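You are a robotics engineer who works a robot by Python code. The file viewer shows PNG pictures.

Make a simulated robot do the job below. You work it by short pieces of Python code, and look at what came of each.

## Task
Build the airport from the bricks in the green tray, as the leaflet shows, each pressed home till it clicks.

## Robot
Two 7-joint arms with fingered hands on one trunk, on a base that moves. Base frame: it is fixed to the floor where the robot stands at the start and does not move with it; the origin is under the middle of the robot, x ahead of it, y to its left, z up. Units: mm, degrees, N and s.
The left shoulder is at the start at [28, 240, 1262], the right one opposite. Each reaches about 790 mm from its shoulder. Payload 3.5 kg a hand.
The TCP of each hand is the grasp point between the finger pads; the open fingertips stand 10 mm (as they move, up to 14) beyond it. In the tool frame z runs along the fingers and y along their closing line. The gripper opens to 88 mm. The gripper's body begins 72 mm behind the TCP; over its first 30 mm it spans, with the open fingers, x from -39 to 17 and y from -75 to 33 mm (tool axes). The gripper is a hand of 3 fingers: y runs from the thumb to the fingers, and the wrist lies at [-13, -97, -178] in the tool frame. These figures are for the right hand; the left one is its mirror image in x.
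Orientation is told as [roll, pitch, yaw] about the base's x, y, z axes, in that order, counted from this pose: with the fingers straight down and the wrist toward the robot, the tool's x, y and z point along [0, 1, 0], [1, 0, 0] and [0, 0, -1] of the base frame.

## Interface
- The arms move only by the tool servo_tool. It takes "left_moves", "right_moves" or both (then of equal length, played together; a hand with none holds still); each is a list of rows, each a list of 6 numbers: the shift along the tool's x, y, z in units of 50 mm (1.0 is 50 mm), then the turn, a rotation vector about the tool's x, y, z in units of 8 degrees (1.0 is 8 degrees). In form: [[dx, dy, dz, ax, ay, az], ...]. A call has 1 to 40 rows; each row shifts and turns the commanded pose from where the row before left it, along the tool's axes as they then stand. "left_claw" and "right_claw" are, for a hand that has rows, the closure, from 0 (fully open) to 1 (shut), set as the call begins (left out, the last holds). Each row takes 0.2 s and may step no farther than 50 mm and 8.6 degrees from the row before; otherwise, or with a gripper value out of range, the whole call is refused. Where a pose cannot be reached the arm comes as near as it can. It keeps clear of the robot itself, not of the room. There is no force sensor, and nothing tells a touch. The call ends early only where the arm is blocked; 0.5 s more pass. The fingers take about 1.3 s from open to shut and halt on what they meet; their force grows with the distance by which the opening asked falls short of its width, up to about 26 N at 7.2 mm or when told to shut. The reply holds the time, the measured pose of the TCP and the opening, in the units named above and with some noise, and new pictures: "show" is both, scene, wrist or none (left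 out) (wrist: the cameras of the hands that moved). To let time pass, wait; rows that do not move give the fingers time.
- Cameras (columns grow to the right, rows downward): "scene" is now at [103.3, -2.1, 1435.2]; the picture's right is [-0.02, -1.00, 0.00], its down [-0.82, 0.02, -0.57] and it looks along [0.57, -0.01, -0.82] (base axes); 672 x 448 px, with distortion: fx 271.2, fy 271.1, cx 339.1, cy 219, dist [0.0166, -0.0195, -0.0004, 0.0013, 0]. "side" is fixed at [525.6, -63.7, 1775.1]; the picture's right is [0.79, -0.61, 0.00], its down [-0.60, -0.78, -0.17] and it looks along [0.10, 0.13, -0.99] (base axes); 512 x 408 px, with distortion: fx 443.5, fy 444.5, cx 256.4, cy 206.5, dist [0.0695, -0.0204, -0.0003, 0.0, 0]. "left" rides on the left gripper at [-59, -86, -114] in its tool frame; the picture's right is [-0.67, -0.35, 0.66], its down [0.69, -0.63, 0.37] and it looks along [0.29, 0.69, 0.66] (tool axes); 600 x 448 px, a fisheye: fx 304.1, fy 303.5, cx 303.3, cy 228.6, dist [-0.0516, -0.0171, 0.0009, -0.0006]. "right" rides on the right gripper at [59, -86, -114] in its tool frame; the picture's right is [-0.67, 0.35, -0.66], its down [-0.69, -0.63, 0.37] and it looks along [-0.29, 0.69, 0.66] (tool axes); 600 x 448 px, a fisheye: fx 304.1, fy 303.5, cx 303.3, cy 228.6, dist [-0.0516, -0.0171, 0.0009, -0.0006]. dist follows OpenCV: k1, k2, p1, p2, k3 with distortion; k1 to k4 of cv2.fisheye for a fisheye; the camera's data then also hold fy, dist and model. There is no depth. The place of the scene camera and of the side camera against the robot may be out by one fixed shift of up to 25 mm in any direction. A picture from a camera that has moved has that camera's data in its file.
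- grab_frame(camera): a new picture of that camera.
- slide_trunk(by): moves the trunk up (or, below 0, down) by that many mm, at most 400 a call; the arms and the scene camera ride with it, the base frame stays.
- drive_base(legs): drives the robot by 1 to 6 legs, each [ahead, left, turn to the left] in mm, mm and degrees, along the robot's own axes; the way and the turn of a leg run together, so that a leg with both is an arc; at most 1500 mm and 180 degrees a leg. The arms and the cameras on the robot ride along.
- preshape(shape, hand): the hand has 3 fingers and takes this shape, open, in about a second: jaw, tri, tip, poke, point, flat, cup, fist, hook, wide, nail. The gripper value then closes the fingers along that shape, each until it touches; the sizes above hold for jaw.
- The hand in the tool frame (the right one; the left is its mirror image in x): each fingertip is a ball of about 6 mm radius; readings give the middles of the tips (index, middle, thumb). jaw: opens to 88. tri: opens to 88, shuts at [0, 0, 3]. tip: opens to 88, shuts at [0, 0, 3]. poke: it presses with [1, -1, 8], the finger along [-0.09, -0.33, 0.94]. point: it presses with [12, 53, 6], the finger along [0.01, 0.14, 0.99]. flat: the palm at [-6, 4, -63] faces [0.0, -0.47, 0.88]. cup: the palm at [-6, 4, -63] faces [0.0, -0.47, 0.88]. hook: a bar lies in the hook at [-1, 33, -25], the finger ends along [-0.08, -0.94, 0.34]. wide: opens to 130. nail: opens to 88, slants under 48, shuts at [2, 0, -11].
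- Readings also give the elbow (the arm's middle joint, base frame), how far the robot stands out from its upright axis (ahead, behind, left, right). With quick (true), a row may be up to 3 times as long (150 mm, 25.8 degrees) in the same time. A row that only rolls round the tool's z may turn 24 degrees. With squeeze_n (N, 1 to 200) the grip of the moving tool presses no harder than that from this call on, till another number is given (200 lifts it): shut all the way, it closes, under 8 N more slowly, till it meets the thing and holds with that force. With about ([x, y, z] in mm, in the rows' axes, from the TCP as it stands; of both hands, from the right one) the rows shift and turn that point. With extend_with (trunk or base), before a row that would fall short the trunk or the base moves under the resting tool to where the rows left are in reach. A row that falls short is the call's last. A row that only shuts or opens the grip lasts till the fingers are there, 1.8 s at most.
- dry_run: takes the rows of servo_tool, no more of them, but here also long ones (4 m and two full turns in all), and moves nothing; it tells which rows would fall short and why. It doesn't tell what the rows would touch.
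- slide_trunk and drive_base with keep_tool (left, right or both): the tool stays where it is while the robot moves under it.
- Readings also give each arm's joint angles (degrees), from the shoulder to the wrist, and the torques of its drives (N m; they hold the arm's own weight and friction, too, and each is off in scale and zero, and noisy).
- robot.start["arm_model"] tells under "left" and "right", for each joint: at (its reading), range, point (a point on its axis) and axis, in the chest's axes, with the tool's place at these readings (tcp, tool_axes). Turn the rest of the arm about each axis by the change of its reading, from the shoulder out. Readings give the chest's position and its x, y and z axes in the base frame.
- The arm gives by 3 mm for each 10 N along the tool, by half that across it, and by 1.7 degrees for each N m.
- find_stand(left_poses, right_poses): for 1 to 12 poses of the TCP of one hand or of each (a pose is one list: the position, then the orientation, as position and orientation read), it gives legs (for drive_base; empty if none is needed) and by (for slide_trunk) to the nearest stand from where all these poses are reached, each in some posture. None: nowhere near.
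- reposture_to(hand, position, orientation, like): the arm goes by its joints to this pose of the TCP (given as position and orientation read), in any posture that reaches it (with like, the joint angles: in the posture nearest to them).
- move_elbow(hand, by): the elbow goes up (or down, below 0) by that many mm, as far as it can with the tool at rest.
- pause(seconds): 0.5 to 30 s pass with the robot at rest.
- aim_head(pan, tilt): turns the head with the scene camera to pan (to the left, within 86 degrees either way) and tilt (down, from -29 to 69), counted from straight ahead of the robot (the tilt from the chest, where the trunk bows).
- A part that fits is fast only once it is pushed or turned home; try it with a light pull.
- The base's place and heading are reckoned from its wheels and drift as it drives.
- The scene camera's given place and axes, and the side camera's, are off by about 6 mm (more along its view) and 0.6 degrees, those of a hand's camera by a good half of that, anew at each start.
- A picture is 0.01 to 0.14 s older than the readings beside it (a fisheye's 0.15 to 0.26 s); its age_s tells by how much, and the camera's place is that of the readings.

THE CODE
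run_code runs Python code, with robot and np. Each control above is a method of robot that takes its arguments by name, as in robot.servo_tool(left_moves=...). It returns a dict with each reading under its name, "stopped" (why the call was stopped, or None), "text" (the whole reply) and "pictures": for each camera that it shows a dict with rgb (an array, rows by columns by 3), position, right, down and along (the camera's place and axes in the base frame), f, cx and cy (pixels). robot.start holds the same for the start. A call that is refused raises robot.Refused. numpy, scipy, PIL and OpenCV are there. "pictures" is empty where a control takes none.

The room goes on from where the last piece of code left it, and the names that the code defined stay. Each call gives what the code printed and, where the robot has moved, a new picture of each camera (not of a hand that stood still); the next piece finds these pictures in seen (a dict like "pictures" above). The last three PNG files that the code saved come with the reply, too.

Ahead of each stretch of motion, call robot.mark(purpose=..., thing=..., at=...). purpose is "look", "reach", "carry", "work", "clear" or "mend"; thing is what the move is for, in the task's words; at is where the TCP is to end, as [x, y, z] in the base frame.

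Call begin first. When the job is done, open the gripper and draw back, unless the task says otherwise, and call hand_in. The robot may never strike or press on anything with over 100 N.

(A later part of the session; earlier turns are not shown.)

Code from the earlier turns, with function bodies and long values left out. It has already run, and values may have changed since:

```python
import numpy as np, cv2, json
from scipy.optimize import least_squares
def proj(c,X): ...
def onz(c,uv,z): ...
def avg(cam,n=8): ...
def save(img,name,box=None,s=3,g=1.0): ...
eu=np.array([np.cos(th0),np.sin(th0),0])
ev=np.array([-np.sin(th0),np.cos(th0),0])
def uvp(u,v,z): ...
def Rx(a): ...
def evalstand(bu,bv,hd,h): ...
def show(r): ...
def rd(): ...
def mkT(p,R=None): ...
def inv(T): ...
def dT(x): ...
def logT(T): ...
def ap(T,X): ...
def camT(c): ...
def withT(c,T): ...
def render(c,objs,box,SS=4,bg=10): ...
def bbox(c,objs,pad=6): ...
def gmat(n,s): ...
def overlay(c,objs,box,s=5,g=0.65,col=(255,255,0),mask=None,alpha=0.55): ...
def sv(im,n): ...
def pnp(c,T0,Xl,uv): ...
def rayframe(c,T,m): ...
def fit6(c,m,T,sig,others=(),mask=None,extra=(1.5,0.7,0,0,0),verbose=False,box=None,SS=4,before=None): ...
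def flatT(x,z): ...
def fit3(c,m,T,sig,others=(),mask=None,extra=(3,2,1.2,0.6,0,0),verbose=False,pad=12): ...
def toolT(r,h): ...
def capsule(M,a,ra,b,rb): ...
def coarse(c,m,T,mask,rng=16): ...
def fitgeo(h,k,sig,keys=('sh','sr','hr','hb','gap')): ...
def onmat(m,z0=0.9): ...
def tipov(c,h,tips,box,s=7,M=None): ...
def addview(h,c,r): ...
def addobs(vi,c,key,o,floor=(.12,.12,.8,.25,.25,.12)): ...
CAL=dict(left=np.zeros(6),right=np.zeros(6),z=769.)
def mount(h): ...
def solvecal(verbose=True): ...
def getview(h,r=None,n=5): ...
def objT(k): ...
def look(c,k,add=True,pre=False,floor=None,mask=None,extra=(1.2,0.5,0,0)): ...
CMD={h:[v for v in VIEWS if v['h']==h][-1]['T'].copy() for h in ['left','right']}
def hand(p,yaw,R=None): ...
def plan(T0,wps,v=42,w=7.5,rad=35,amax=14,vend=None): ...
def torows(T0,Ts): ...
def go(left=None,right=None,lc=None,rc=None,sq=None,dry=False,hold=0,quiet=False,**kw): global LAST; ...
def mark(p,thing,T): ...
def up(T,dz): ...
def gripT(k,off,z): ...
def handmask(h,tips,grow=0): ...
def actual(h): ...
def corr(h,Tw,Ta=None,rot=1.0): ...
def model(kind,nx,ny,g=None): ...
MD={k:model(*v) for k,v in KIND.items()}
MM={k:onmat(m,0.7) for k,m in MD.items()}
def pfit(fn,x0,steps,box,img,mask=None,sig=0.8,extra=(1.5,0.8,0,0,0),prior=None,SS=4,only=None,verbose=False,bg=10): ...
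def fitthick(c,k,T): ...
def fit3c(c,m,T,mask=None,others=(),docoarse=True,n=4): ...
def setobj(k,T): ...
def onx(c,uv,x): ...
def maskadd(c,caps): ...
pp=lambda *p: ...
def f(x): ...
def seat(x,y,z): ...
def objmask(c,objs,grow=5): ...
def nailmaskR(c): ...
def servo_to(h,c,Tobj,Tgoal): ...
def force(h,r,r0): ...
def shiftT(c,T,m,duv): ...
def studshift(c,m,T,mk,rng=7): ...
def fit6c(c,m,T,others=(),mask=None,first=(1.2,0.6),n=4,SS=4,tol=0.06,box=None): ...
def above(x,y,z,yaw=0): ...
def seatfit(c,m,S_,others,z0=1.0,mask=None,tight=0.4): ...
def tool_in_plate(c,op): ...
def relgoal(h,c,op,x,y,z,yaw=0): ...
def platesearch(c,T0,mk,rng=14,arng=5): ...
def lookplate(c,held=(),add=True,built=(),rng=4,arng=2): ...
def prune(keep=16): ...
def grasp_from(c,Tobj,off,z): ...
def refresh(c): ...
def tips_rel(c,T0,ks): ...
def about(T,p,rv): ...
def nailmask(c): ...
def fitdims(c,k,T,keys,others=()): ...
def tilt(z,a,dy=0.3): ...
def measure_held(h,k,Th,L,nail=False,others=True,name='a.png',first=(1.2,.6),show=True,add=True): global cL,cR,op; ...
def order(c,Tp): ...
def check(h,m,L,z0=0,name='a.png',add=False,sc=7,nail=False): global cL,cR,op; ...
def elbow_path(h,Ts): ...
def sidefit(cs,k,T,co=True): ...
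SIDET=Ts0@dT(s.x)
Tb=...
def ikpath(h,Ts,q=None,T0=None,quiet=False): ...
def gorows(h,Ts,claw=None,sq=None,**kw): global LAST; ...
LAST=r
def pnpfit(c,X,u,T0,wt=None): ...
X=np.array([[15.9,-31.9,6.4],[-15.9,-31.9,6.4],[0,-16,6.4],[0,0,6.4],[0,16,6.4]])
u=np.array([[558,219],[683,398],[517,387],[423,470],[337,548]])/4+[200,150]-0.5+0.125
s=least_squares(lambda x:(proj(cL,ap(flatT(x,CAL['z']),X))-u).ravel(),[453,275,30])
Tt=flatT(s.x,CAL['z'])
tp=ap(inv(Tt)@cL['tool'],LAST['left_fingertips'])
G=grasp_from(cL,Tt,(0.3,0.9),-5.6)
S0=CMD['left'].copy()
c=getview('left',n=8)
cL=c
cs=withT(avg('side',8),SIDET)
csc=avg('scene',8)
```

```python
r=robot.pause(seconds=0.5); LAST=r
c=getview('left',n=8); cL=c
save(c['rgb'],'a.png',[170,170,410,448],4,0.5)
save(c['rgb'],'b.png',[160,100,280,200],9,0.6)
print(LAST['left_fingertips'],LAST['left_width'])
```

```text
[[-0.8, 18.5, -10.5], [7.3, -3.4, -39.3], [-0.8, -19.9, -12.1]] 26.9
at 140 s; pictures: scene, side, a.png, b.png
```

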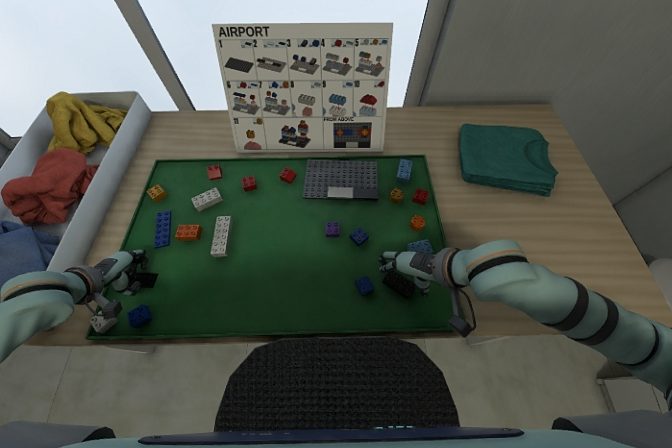

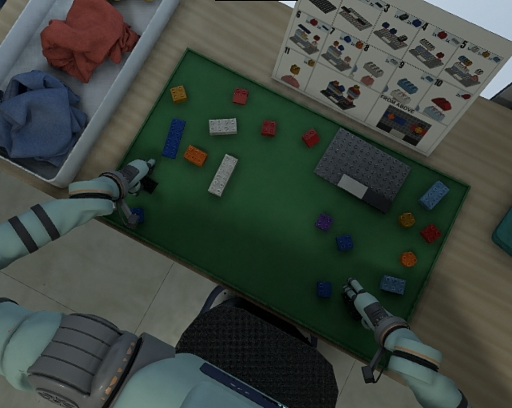

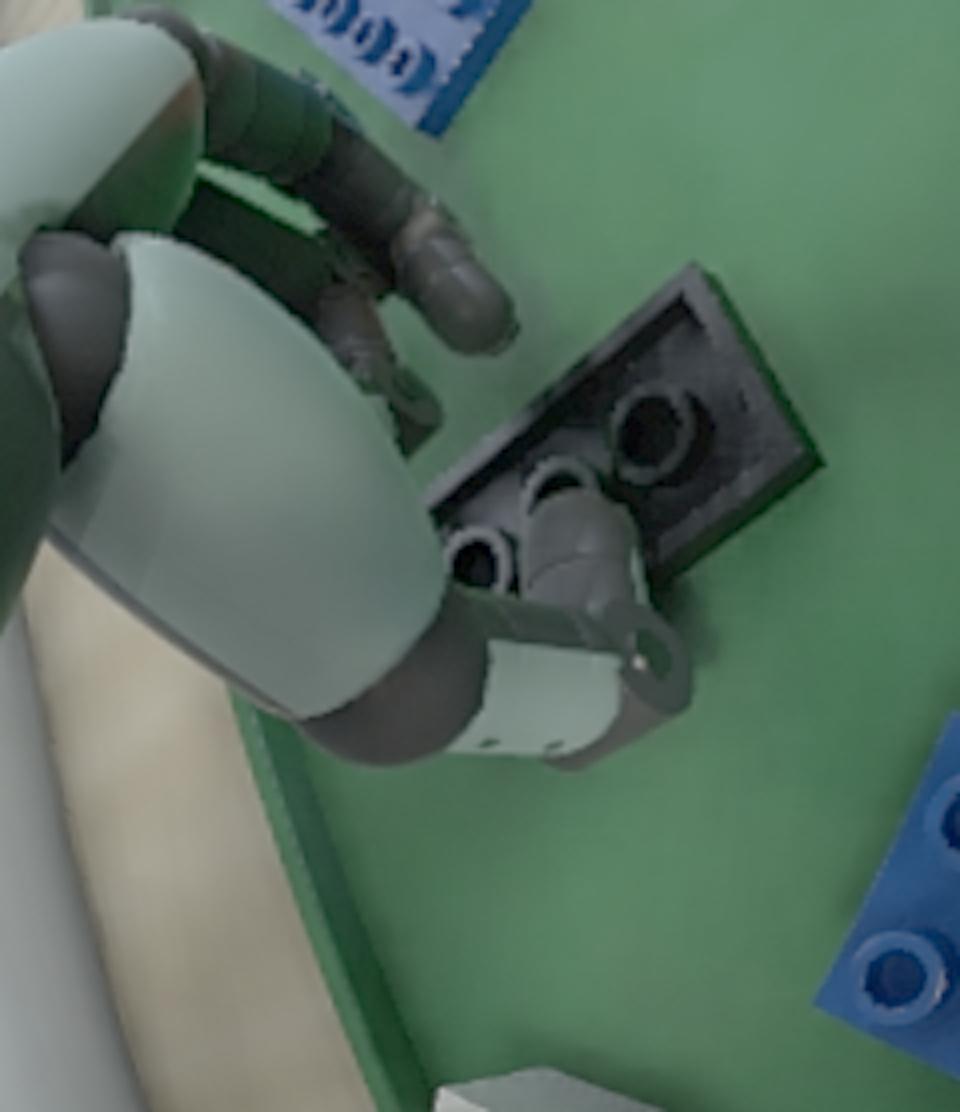

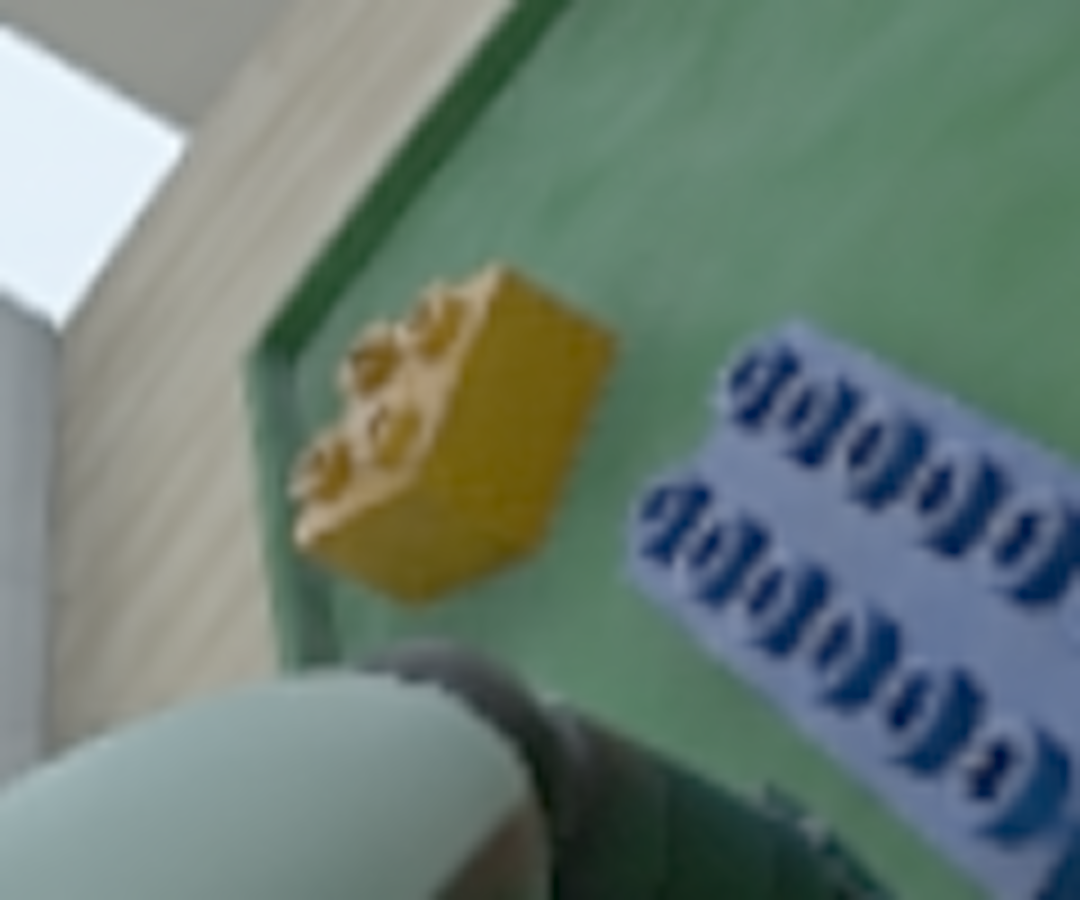

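```python
px=lambda P,o=(170,170),s=4:np.array(P,float)/s+o-0.5+0.5/s
X=np.array([[15.9,-31.9,6.4],[-15.9,-31.9,6.4],[0,-16,6.4],[0,16,6.4]])
s=least_squares(lambda x:(proj(cL,ap(flatT(x,CAL['z']),X))-px([[694,261],[806,449],[653,433],[473,567]])).ravel(),[450,272,22]); print(s.x,s.fun.round(1))
Tt=flatT(s.x,CAL['z']); print('tile uv',Tt[:3,3]@eu,Tt[:3,3]@ev)
foot=onz(cL,px([[305,760],[365,930],[432,1085]]),CAL['z']+.7); print('foot',np.c_[foot@eu,foot@ev])
for z in (6,7,8,9,10):
    a=onz(cL,px([[262,750],[325,930],[392,1100]]),CAL['z']+z); b=onz(cL,px([[243,750],[300,930],[368,1100]]),CAL['z']+z); print(z,(a@ev).round(1),(b@ev).round(1),(a@eu).round())
im=np.array(cL['rgb'])
for y in (370,400,430): print(y,im[y,228:282,1].round().astype(int).tolist())
```

```text
[448.64 274.9   20.74] [-0.1 -1.3  0.5  1.1 -0.7 -0.8  0.1  0.8]
tile uv 522.355459572592 63.1891043284347
foot [[520.83 127.18]
 [490.6  127.39]
 [463.71 126.67]]
6 [130.3 129.9 129.9] [134.8 135.2 134.7] [524. 492. 463.]
7 [129.2 128.7 128.8] [133.6 134.1 133.6] [523. 491. 463.]
8 [128.1 127.6 127.6] [132.4 132.9 132.4] [522. 491. 463.]
9 [126.9 126.5 126.5] [131.3 131.7 131.2] [522. 490. 462.]
10 [125.8 125.4 125.4] [130.1 130.6 130.1] [521. 490. 462.]
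370 [90, 88, 85, 84, 84, 85, 85, 69, 55, 54, 54, 54, 50, 31, 29, 28, 28, 26, 25, 24, 24, 26, 32, 32, 34, 36, 38, 40, 42, 44, 44, 44, 44, 45, 46, 46, 46, 46, 45, 46, 46, 46, 47, 47, 47, 47, 47, 46, 46, 45, 45, 46, 46, 46]
400 [79, 79, 80, 80, 79, 78, 78, 78, 77, 76, 74, 74, 73, 72, 70, 70, 73, 59, 49, 49, 50, 48, 40, 30, 22, 21, 21, 21, 21, 20, 20, 18, 22, 27, 28, 30, 31, 33, 35, 38, 40, 41, 43, 43, 45, 45, 46, 47, 47, 48, 48, 49, 49, 50]
430 [76, 77, 77, 78, 79, 80, 80, 81, 80, 82, 82, 81, 80, 81, 80, 81, 80, 79, 79, 78, 77, 77, 76, 75, 72, 70, 70, 72, 66, 53, 45, 47, 47, 42, 32, 22, 18, 18, 18, 18, 18, 18, 17, 15, 14, 20, 23, 25, 27, 29, 31, 35, 37, 39]
at 140 s; pictures: none, as the robot has not moved
```

```python
G=grasp_from(cL,Tt,(0.3,5.5),-5.6); G[2,3]=759.3; r0=LAST
mark('mend','black tile',G)
r=gorows('left',[up(CMD['left'],1),up(G,11),up(G,6),up(G,2),G],claw=0.555,sq=10)
print(force('left',r,r0))
c=getview('left'); cL=c
sv(overlay(c,[(MD['btileL'],Tt)],[200,150,440,390],4,alpha=.3,g=.5),'a.png')
print('tips in tile',ap(inv(Tt)@c['tool'],LAST['left_fingertips']))
```

```text
left t 141.5 stop None pos [446.4, 279.4, 761.2] err [-1.18 -1.7   1.9 ] w 40.5 tips [[-1.0, 26.1, -10.2], [7.3, -3.4, -39.3], [-0.3, -27.0, -11.3]] tq [0.88, 11.1, 2.34, 2.26, -0.02, 0.1, -0.07]
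[-1.03 -0.39  4.93]
tips in tile [[ 26.42   3.59   5.46]
 [ -3.07  12.16  34.49]
 [-26.67   4.68   6.46]]
at 142 s; pictures: scene, left, side, a.png
```

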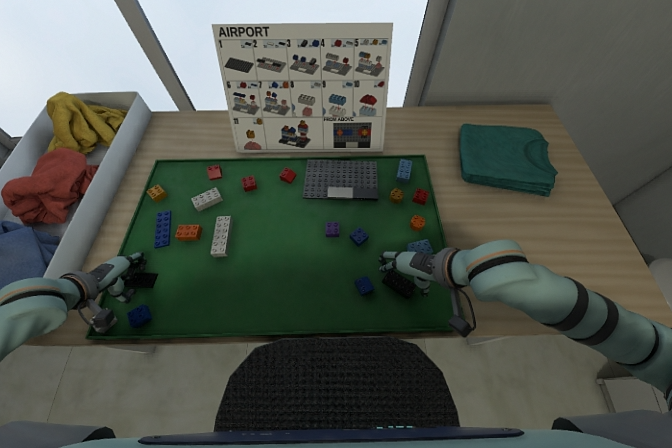

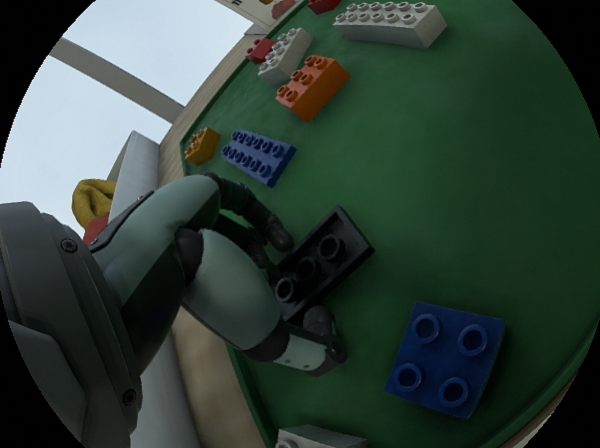

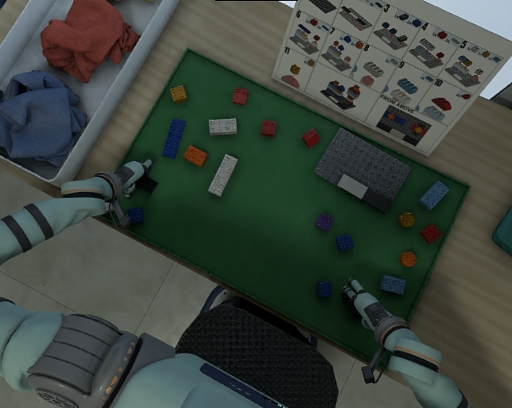

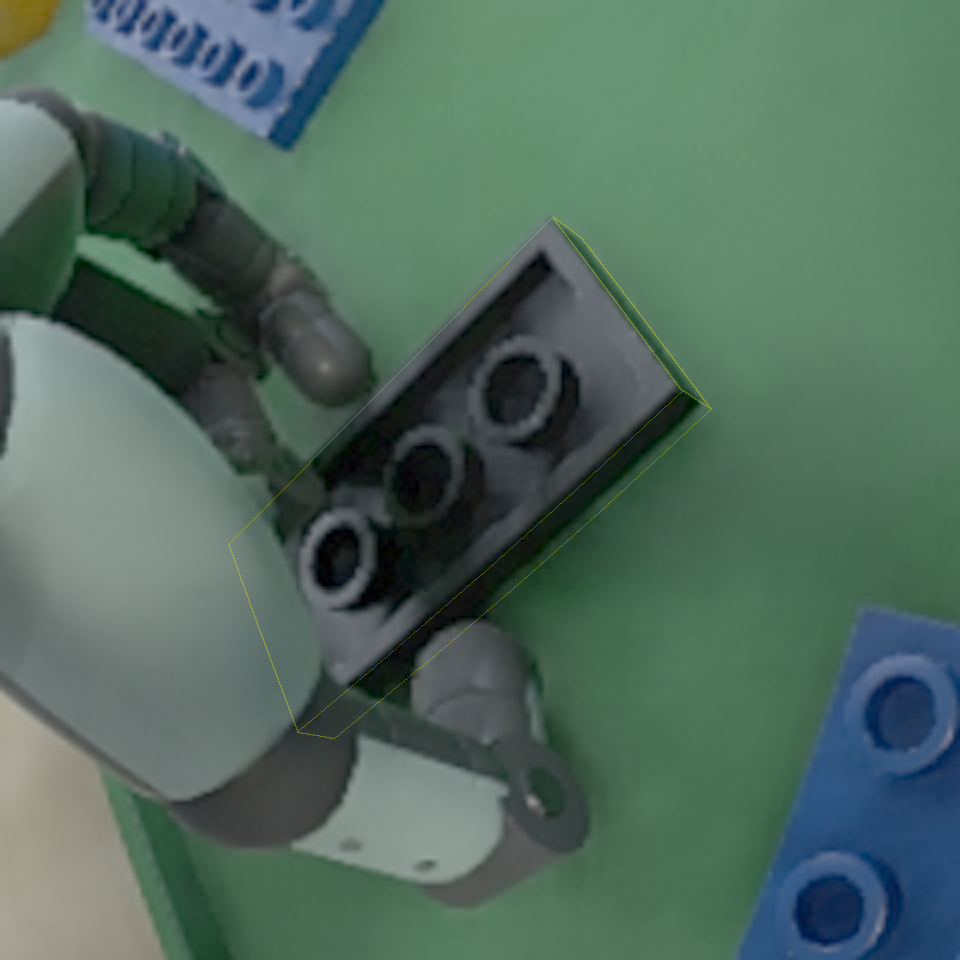

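```python
G=CMD['left'].copy(); mark('mend','black tile',G)
r=gorows('left',[G,G],claw=0.70,sq=5)
piv=Tt@mkT([0,-32,0])
def hop(phi,d,dz):
    T=piv@dT([0,0,0,phi,0,0])@inv(piv)@G; T[:3,3]+=ev*d+eu*d*0.1+[0,0,dz]; return T
Ts=[hop(4,0,2.0),hop(11.5,7,2.3),hop(16.5,25,2.3),hop(15.5,41,2.3),hop(9.5,43.5,1.8)]
mark('mend','black tile',Ts[-1])
r=gorows('left',Ts)
c=getview('left',n=2); cL=c
save(c['rgb'],'a.png',[200,150,440,390],4,0.5)
```

```text
left t 142.4 stop None pos [446.7, 279.3, 760.9] err [-0.88 -1.8   1.6 ] w 29.8 tips [[-0.4, 20.6, -10.9], [7.3, -3.4, -39.3], [-1.2, -22.0, -11.6]] tq [0.02, 11.19, 1.78, 2.33, 0.09, -0.13, -0.09]
left t 143.9 stop None pos [429.8, 322.9, 767.1] err [-3.41 -0.12 -0.39] w 26.3 tips [[-0.9, 18.5, -11.1], [7.3, -2.6, -39.0], [-0.3, -19.7, -11.5]] tq [1.53, 12.7, 3.55, 2.69, -0.13, 0.4, -0.06]
at 144 s; pictures: scene, left, side, a.png
```

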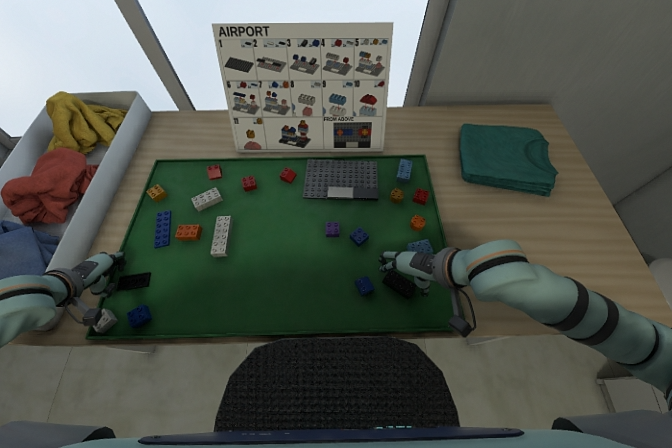

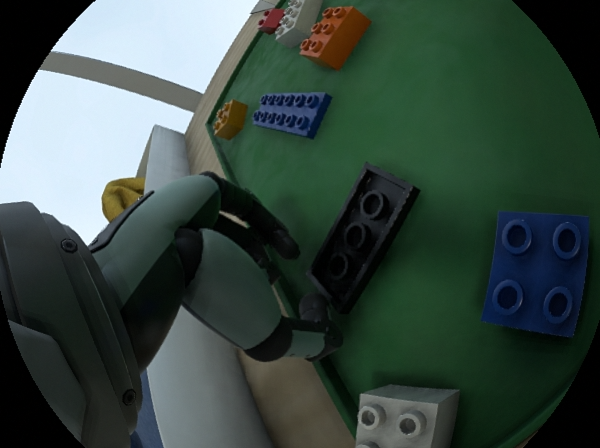

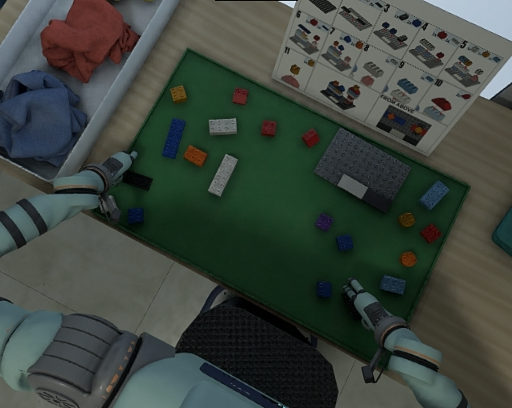

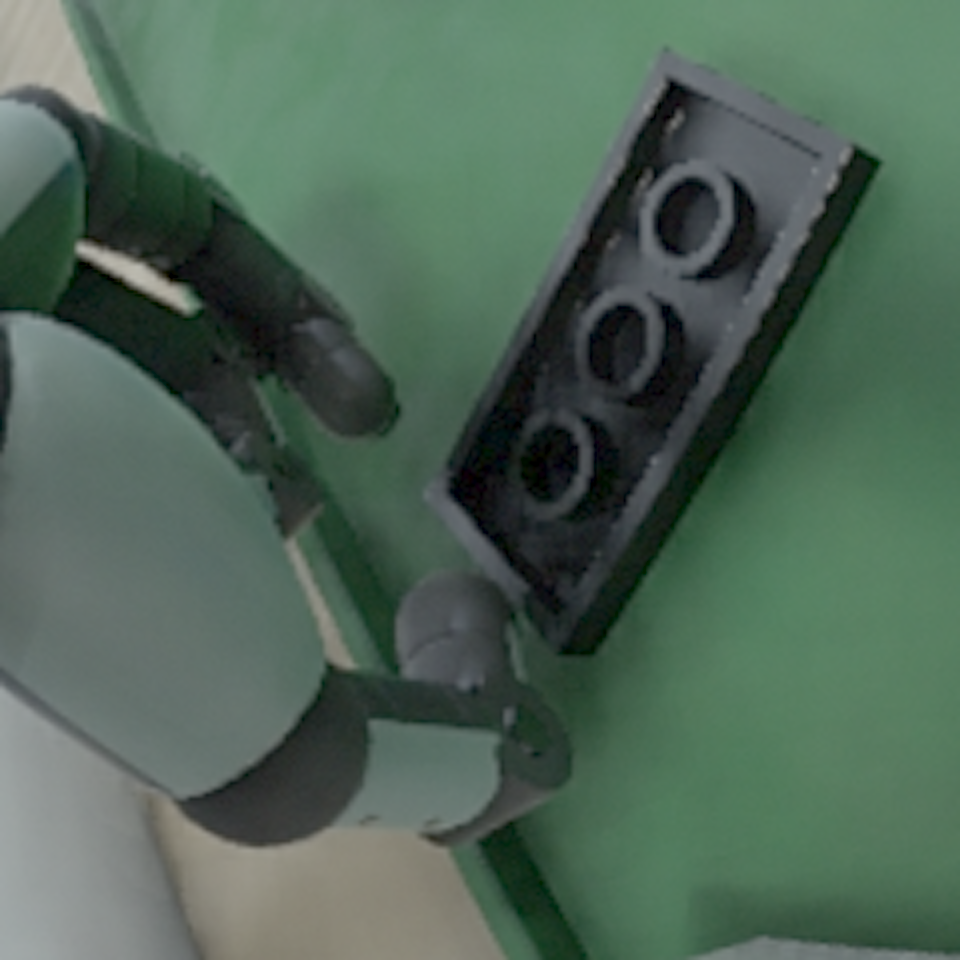

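```python
c=getview('left',n=6); cL=c
X=np.array([[15.9,-31.9,6.4],[-15.9,-31.9,6.4],[-15.9,31.9,6.4],[15.9,31.9,6.4],[0,-16,6.4],[0,0,6.4],[0,16,6.4]])
u=px([[665,47],[856,145],[562,652],[424,494],[688,218],[620,343],[552,463]],(200,150))
s=least_squares(lambda x:(proj(cL,ap(flatT(x,CAL['z']),X))-u).ravel(),[440,285,38]); print(s.x,s.fun.round(1))
Tt=flatT(s.x,CAL['z']); print('tile uv',Tt[:3,3]@eu,Tt[:3,3]@ev)
Tf=pnpfit(cL,X,u,Tt); print(logT(Tf))
ob=fit6c(c,MD['blueL'],Tb); print('blueL MD',logT(ob['T'])); ob=fit6c(c,MM['blueL'],Tb); print('blueL MM',logT(ob['T']))
print('tips in tile',ap(inv(Tt)@c['tool'],LAST['left_fingertips']))
sv(overlay(c,[(MD['btileL'],Tt)],[290,150,440,330],6,alpha=.3,g=.5),'a.png')
```

```text
[438.49 287.06  34.06] [ 0.1  0.2  1.4 -1.  -0.9  0.9 -1.3  1.2  0.2 -0.6 -0.2 -0.5 -0.5 -0.5]
tile uv 518.1868610266837 78.47248863617206
res [-0.2  0.1  0.4  0.2 -0.2  0.3  0.3  0.3 -0.2 -0.  -0.2 -0.2  0.1 -0.6]
[439.06 287.56 765.1   -1.81  -0.61  32.98]
blueL MD [387.2  222.81 767.31  13.04  12.57 -31.08]
blueL MM [386.98 222.77 767.36  12.76  13.16 -31.08]
tips in tile [[30.69 26.34 11.67]
 [11.19 34.84 40.62]
 [-6.29 35.92 12.35]]
at 144 s; pictures: a.png
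```

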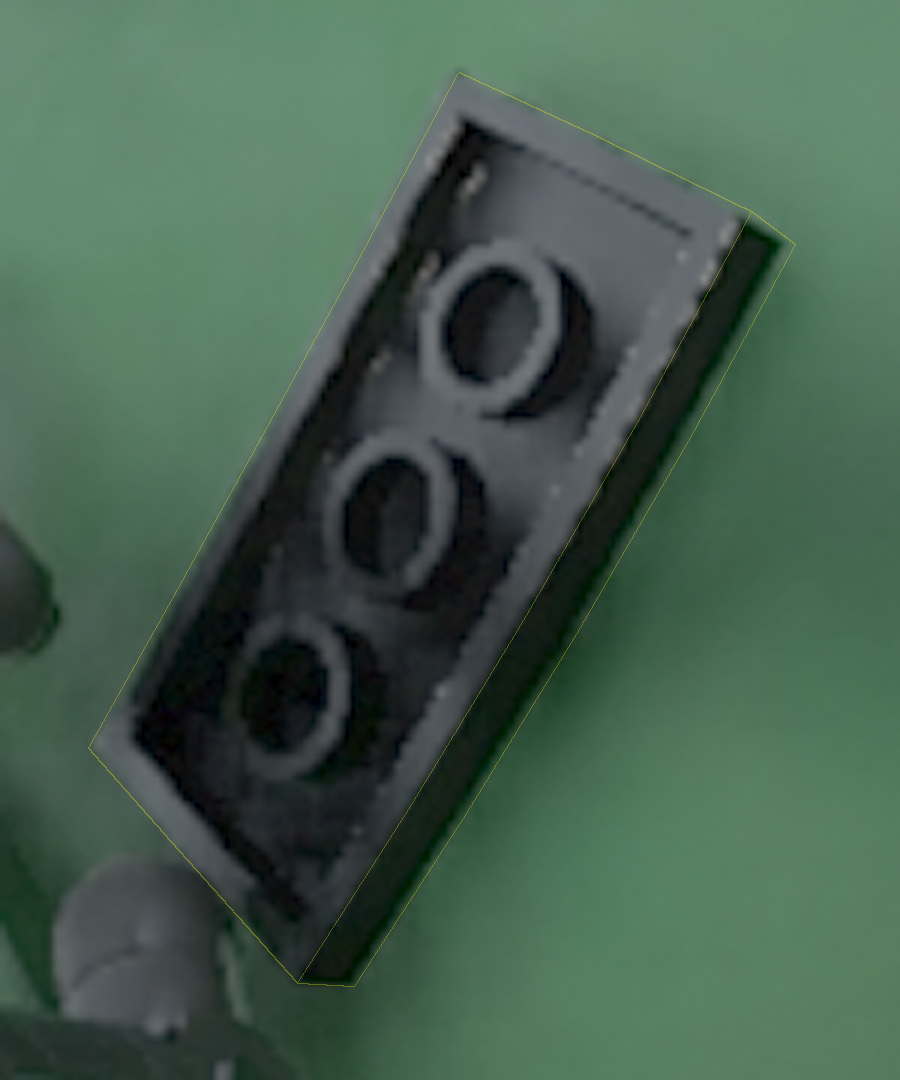

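```python
Tt=flatT([438.8,287.3,33.2],CAL['z'])
G=Tt@hand([0.3,5.0,-5.6],0); G[:3,3]+=[1.5,1.5,0]; G[2,3]=758.3; r0=LAST
mark('mend','black tile',G)
r=go(left=[up(CMD['left'],5),up(G,15),G],lc=0.555,sq=10,v=16,amax=7,vend=3,rad=6)
print(force('left',r,r0))
c=getview('left'); cL=c
sv(overlay(c,[(MD['btileL'],Tt)],[200,150,440,390],4,alpha=.3,g=.5),'a.png')
print('tips in tile',ap(inv(Tt)@c['tool'],LAST['left_fingertips']))
```

```text
left n 7 t 145.5 stop None pos [437.1, 291.2, 761.1] err [-0.71 -1.95  2.8 ] [-0.08 -0.05  0.2 ] w 39.7 tips [[-0.6, 26.3, -11.2], [7.3, -2.6, -39.0], [-0.2, -26.3, -12.1]] elb [85.5, 204.0, 1052.5] q [-25.9, 65.6, -2.3, 118.3, 40.3, -46.1, 57.0] tq [-0.54, 8.96, 1.47, 2.56, 0.16, 0.04, -0.09] chest z 1163.1
[1.35 1.35 5.48]
tips in tile [[ 27.08   3.92   5.68]
 [ -1.85  11.8   33.45]
 [-25.52   4.15   6.58]]
at 146 s; pictures: scene, left, side, a.png
```

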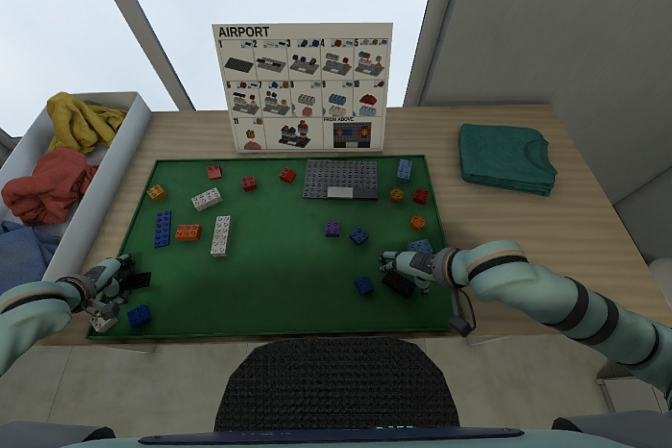

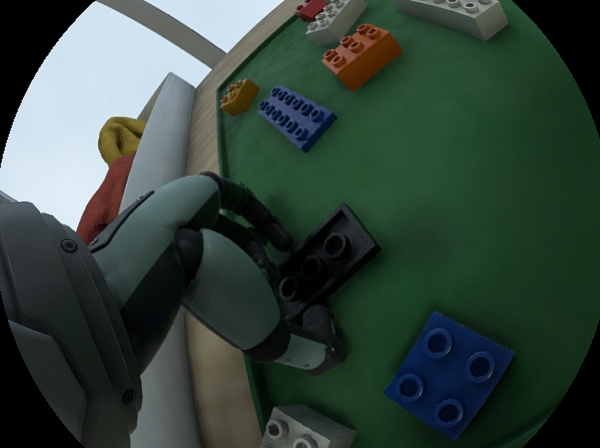

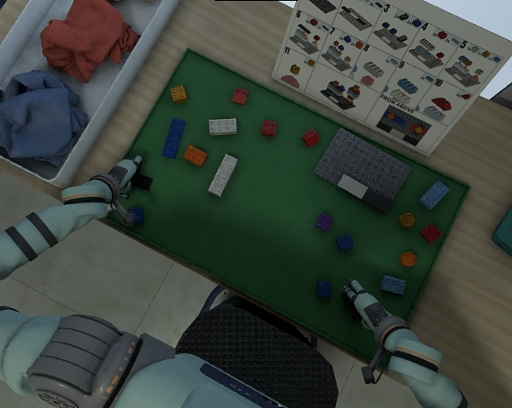

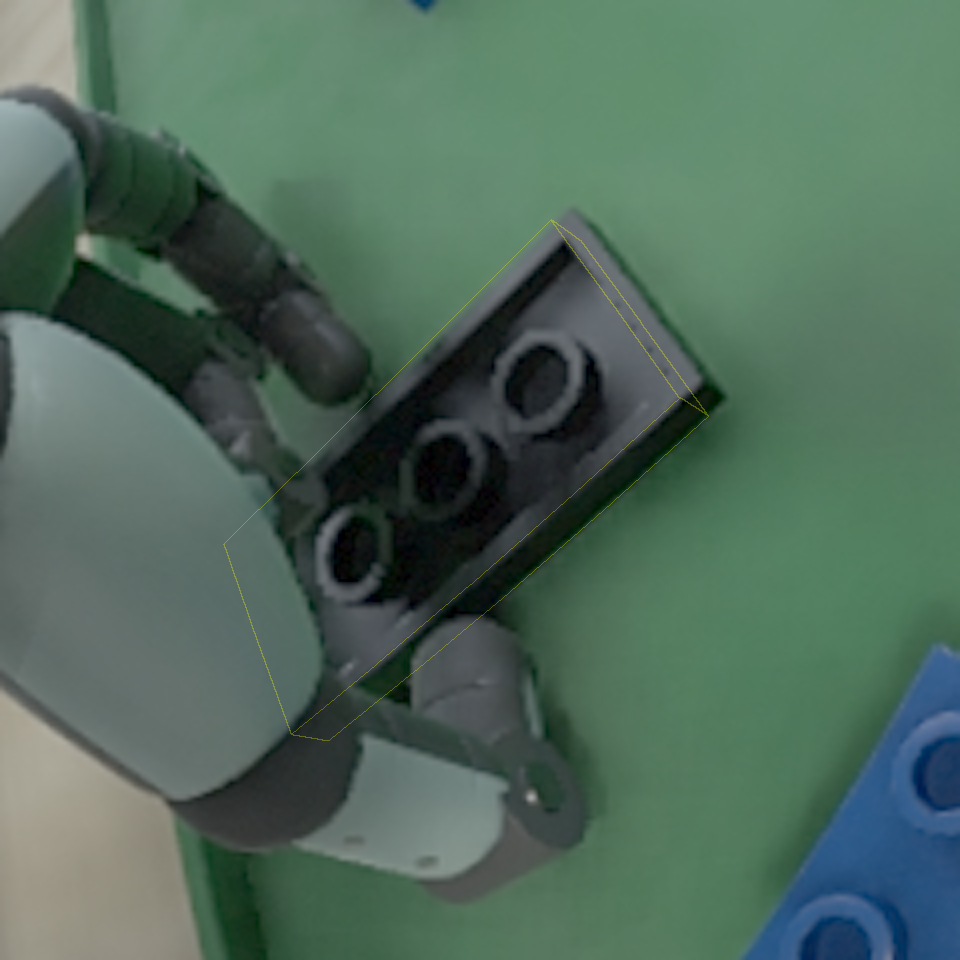

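```python
Tt=Tt@dT([0,-2.3,0,0,0,0])
G=CMD['left'].copy(); mark('mend','black tile',G); r0=LAST
r=gorows('left',[G]*6,claw=0.80,sq=11); print(force('left',r,r0))
c=getview('left',n=4); cL=c
save(c['rgb'],'a.png',[200,150,440,390],4,0.5)
csc=avg('scene',4); save(csc['rgb'],'c.png',[85,235,175,325],9,0.45)
```

```text
left t 147.2 stop None pos [435.7, 291.3, 760.3] err [-2.11 -1.85  2.  ] w 12.6 tips [[-2.8, 10.9, -12.7], [6.9, -2.1, -47.3], [-2.4, -11.2, -12.1]] tq [-0.62, 10.69, 1.81, 3.05, 0.13, 0.05, -0.04]
[ 2.4  -0.06 -4.14]
at 147 s; pictures: scene, left, side, a.png, c.png
```

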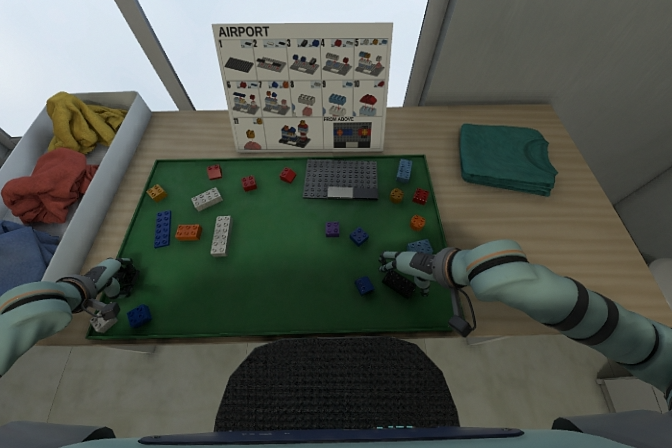

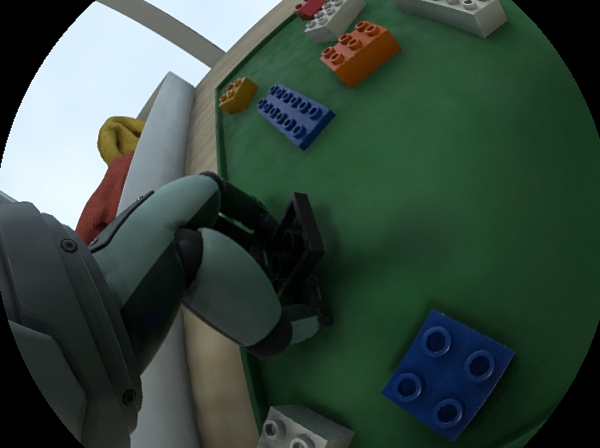

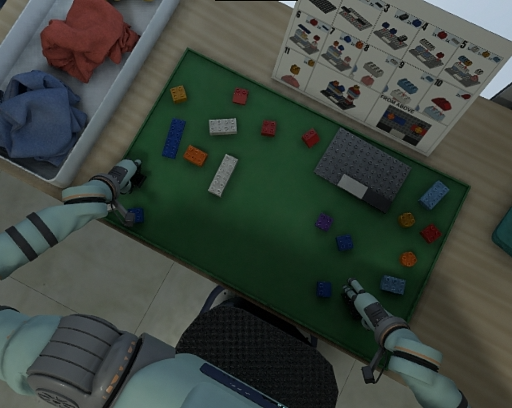

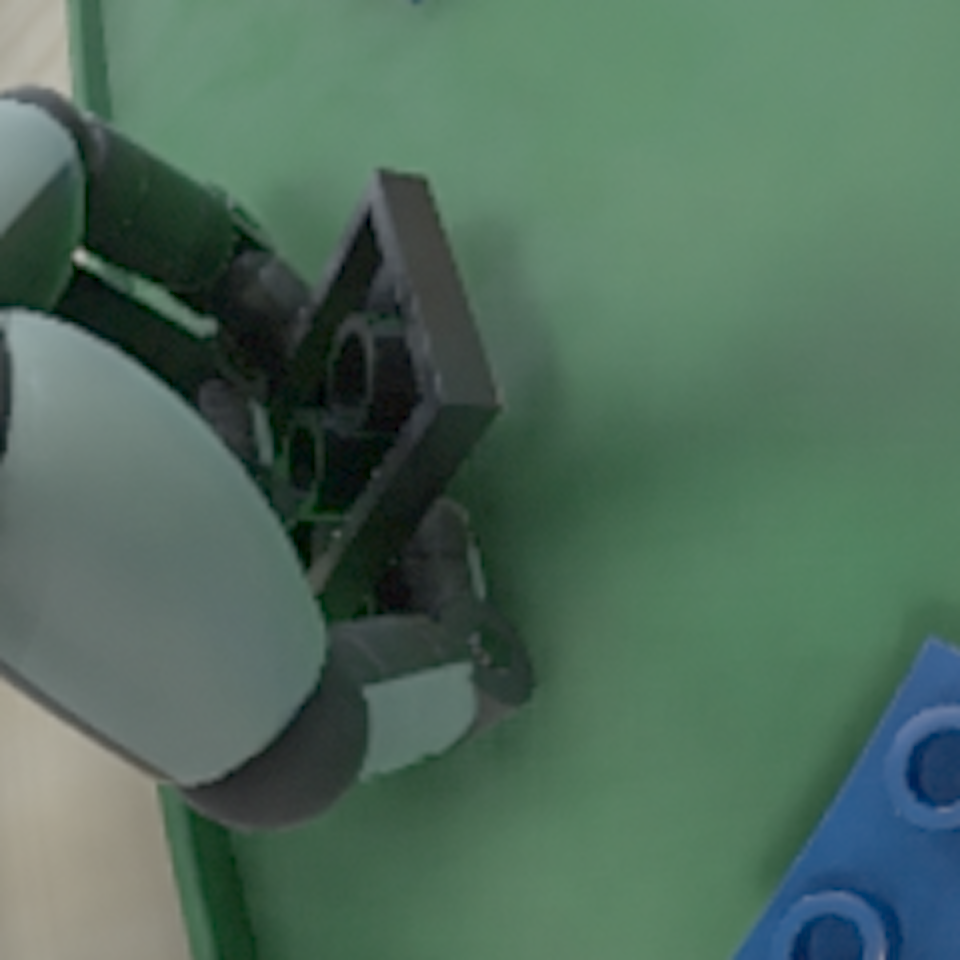

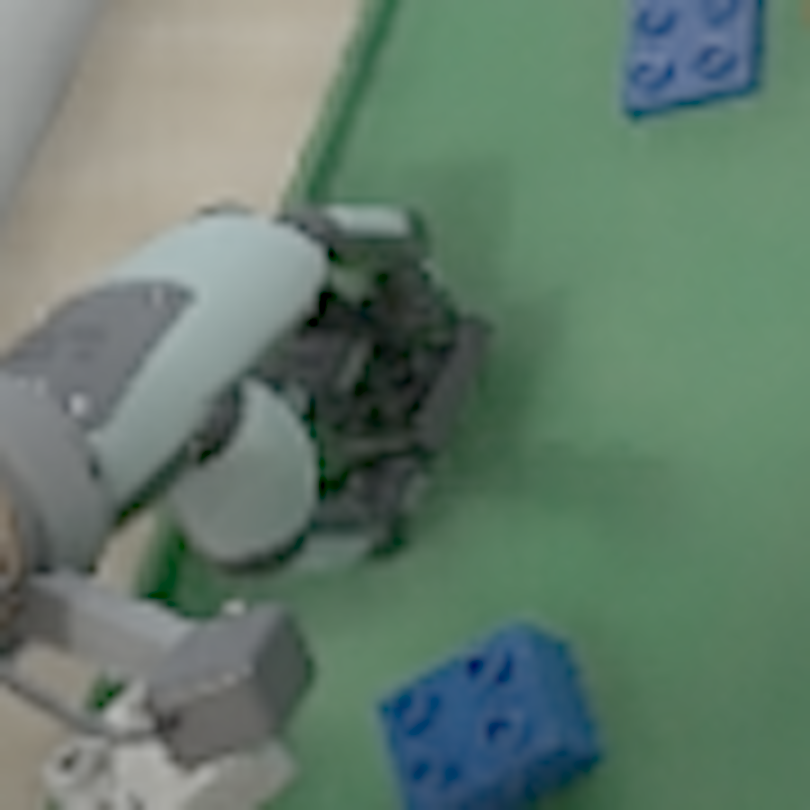

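```python
X=[[15.9,-31.9,6.4],[15.9,-31.9,0],[-15.9,-31.9,6.4],[-15.9,-31.9,0],[0,-16,6.4],[0,0,6.4]]
u=px([[378,170],[425,177],[440,403],[499,406],[349,368],[303,455]],(200,150))
Tf=pnpfit(cL,X,u,Tt@dT([0,3,18,-35,0,0]),[1,1,1,1,.7,.5])
print('rel flat',logT(inv(Tt)@Tf)); box=np.array([[a,b,z] for a in(-16,16) for b in(-32,32) for z in(0,6.4)])
W=ap(Tf,box); print(np.c_[box,ap(inv(Tt)@Tf,box),W@eu,W@ev].round(1))
print('tips in tile',ap(inv(Tf)@cL['tool'],LAST['left_fingertips'])); print('tips in flat',ap(inv(Tt)@cL['tool'],LAST['left_fingertips']))
sv(overlay(cL,[(MD['btileL'],Tf)],[200,150,440,390],4,alpha=.35,g=.5),'a.png')
cs=withT(avg('side',6),SIDET); sv(overlay(cs,[(MD['btileL'],Tf)],[100,140,175,215],12,alpha=.35,g=.5),'b.png')
```

```text
res [-0.6 -0.2  0.5  0.2  0.1 -0.2 -0.   0.1  0.1  0.5 -0.1 -0.5]
rel flat [  6.79   7.4   10.63 -24.7    2.23 -11.62]
[[-16.  -32.    0.  -14.9 -17.8  23.9 506.9  56.5]
 [-16.  -32.    6.4 -14.3 -15.2  29.8 507.   59.2]
 [-16.   32.    0.   -2.9  39.1  -2.9 510.2 114.5]
 [-16.   32.    6.4  -2.4  41.7   3.  510.3 117.2]
 [ 16.  -32.    0.   16.5 -24.3  24.1 538.8  54.7]
 [ 16.  -32.    6.4  17.  -21.7  29.9 539.   57.4]
 [ 16.   32.    0.   28.4  32.6  -2.7 542.2 112.8]
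 [ 16.   32.    6.4  29.   35.2   3.1 542.3 115.4]]
tips in tile [[  4.91   0.02  -4.19]
 [ -9.62  -8.25  30.17]
 [-16.8   -3.58  -6.36]]
tips in flat [[ 11.27   4.7    6.84]
 [ -1.74  14.43  41.43]
 [-10.83   5.02   6.25]]
at 147 s; pictures: a.png, b.png
```

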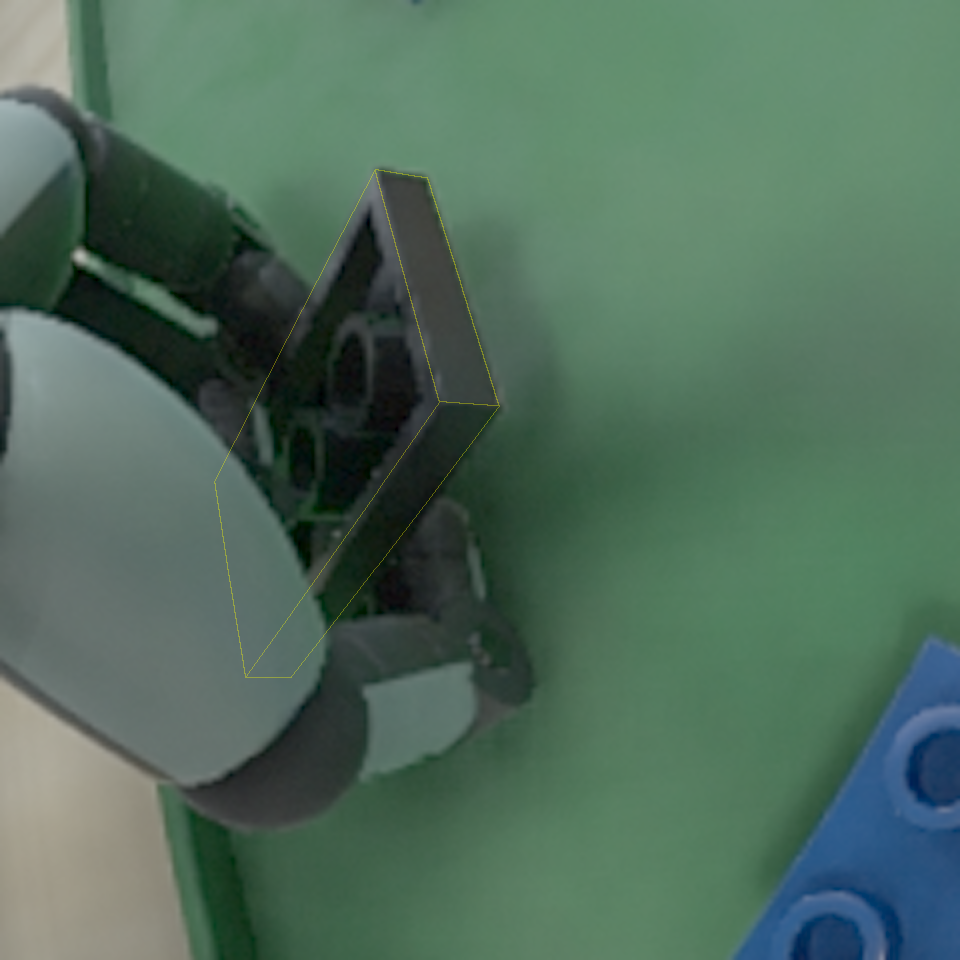

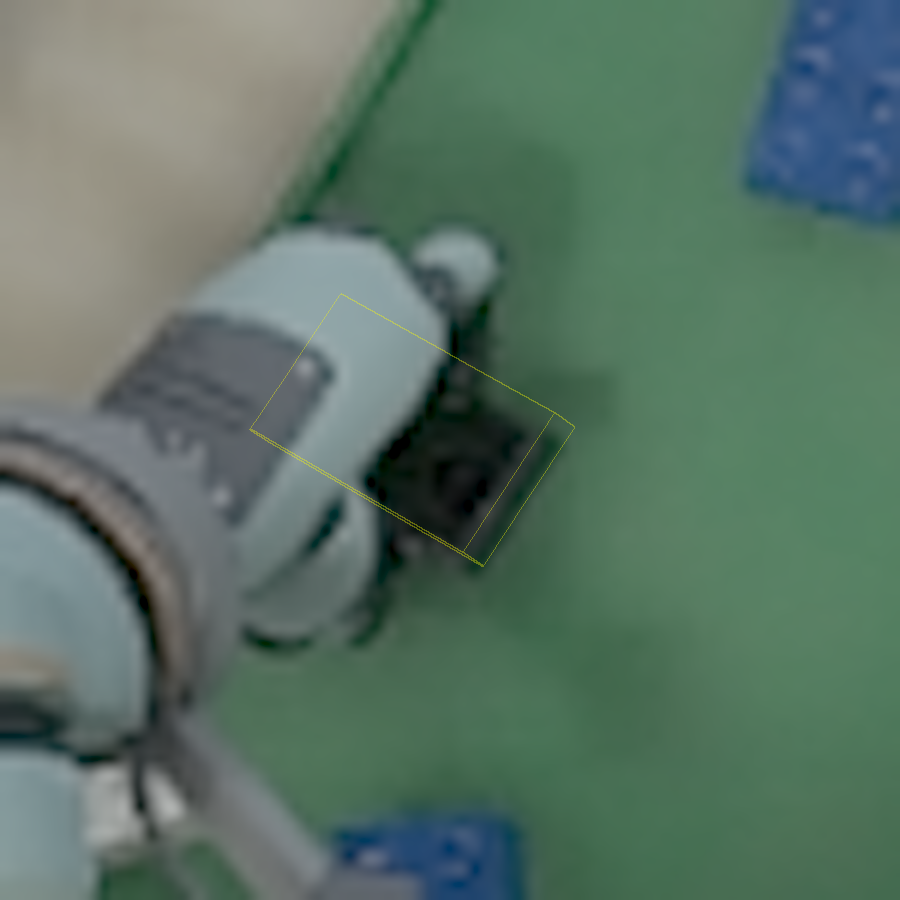

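```python
tipc=np.array([-2.5,0,-12.0])
def tipsat(u_,v_,z_,roll,yaw=24.6):
    T=hand([0,0,0],yaw,Rx(-roll)); T[:3,3]=uvp(u_,v_,CAL['z']+z_)-T[:3,:3]@tipc+np.array([1.6,1.7,0]); return T
p=ap(cL['tool'],tipc); print(p@eu,p@ev,p[2]-CAL['z'])
G=tipsat(p@eu+1,65,31,12,27)
mark('mend','black tile',G)
r=go(left=[up(CMD['left'],4),G],v=8,w=3,amax=4,hold=1)
c=getview('left',n=3); cL=c
save(c['rgb'],'a.png',[200,150,440,390],4,0.5)
csc=avg('scene',3); save(csc['rgb'],'c.png',[85,235,175,325],9,0.45)
```

```text
518.5368446594042 81.24544368221802 6.147699255317775
left n 8 t 149.1 stop None pos [444.5, 274.8, 783.9] err [-2.45 -2.23 -0.9 ] [-0.18 -0.09  0.2 ] w 17.8 tips [[-1.5, 15.1, -11.2], [7.4, -2.3, -40.2], [-1.9, -15.8, -11.6]] elb [99.2, 238.4, 1117.5] q [-29.5, 79.3, -4.0, 116.4, 56.0, -24.2, 45.9] tq [1.85, 11.23, 3.39, 2.4, -0.12, 0.42, 0.02] chest z 1163.0
at 150 s; pictures: scene, left, side, a.png, c.png
```

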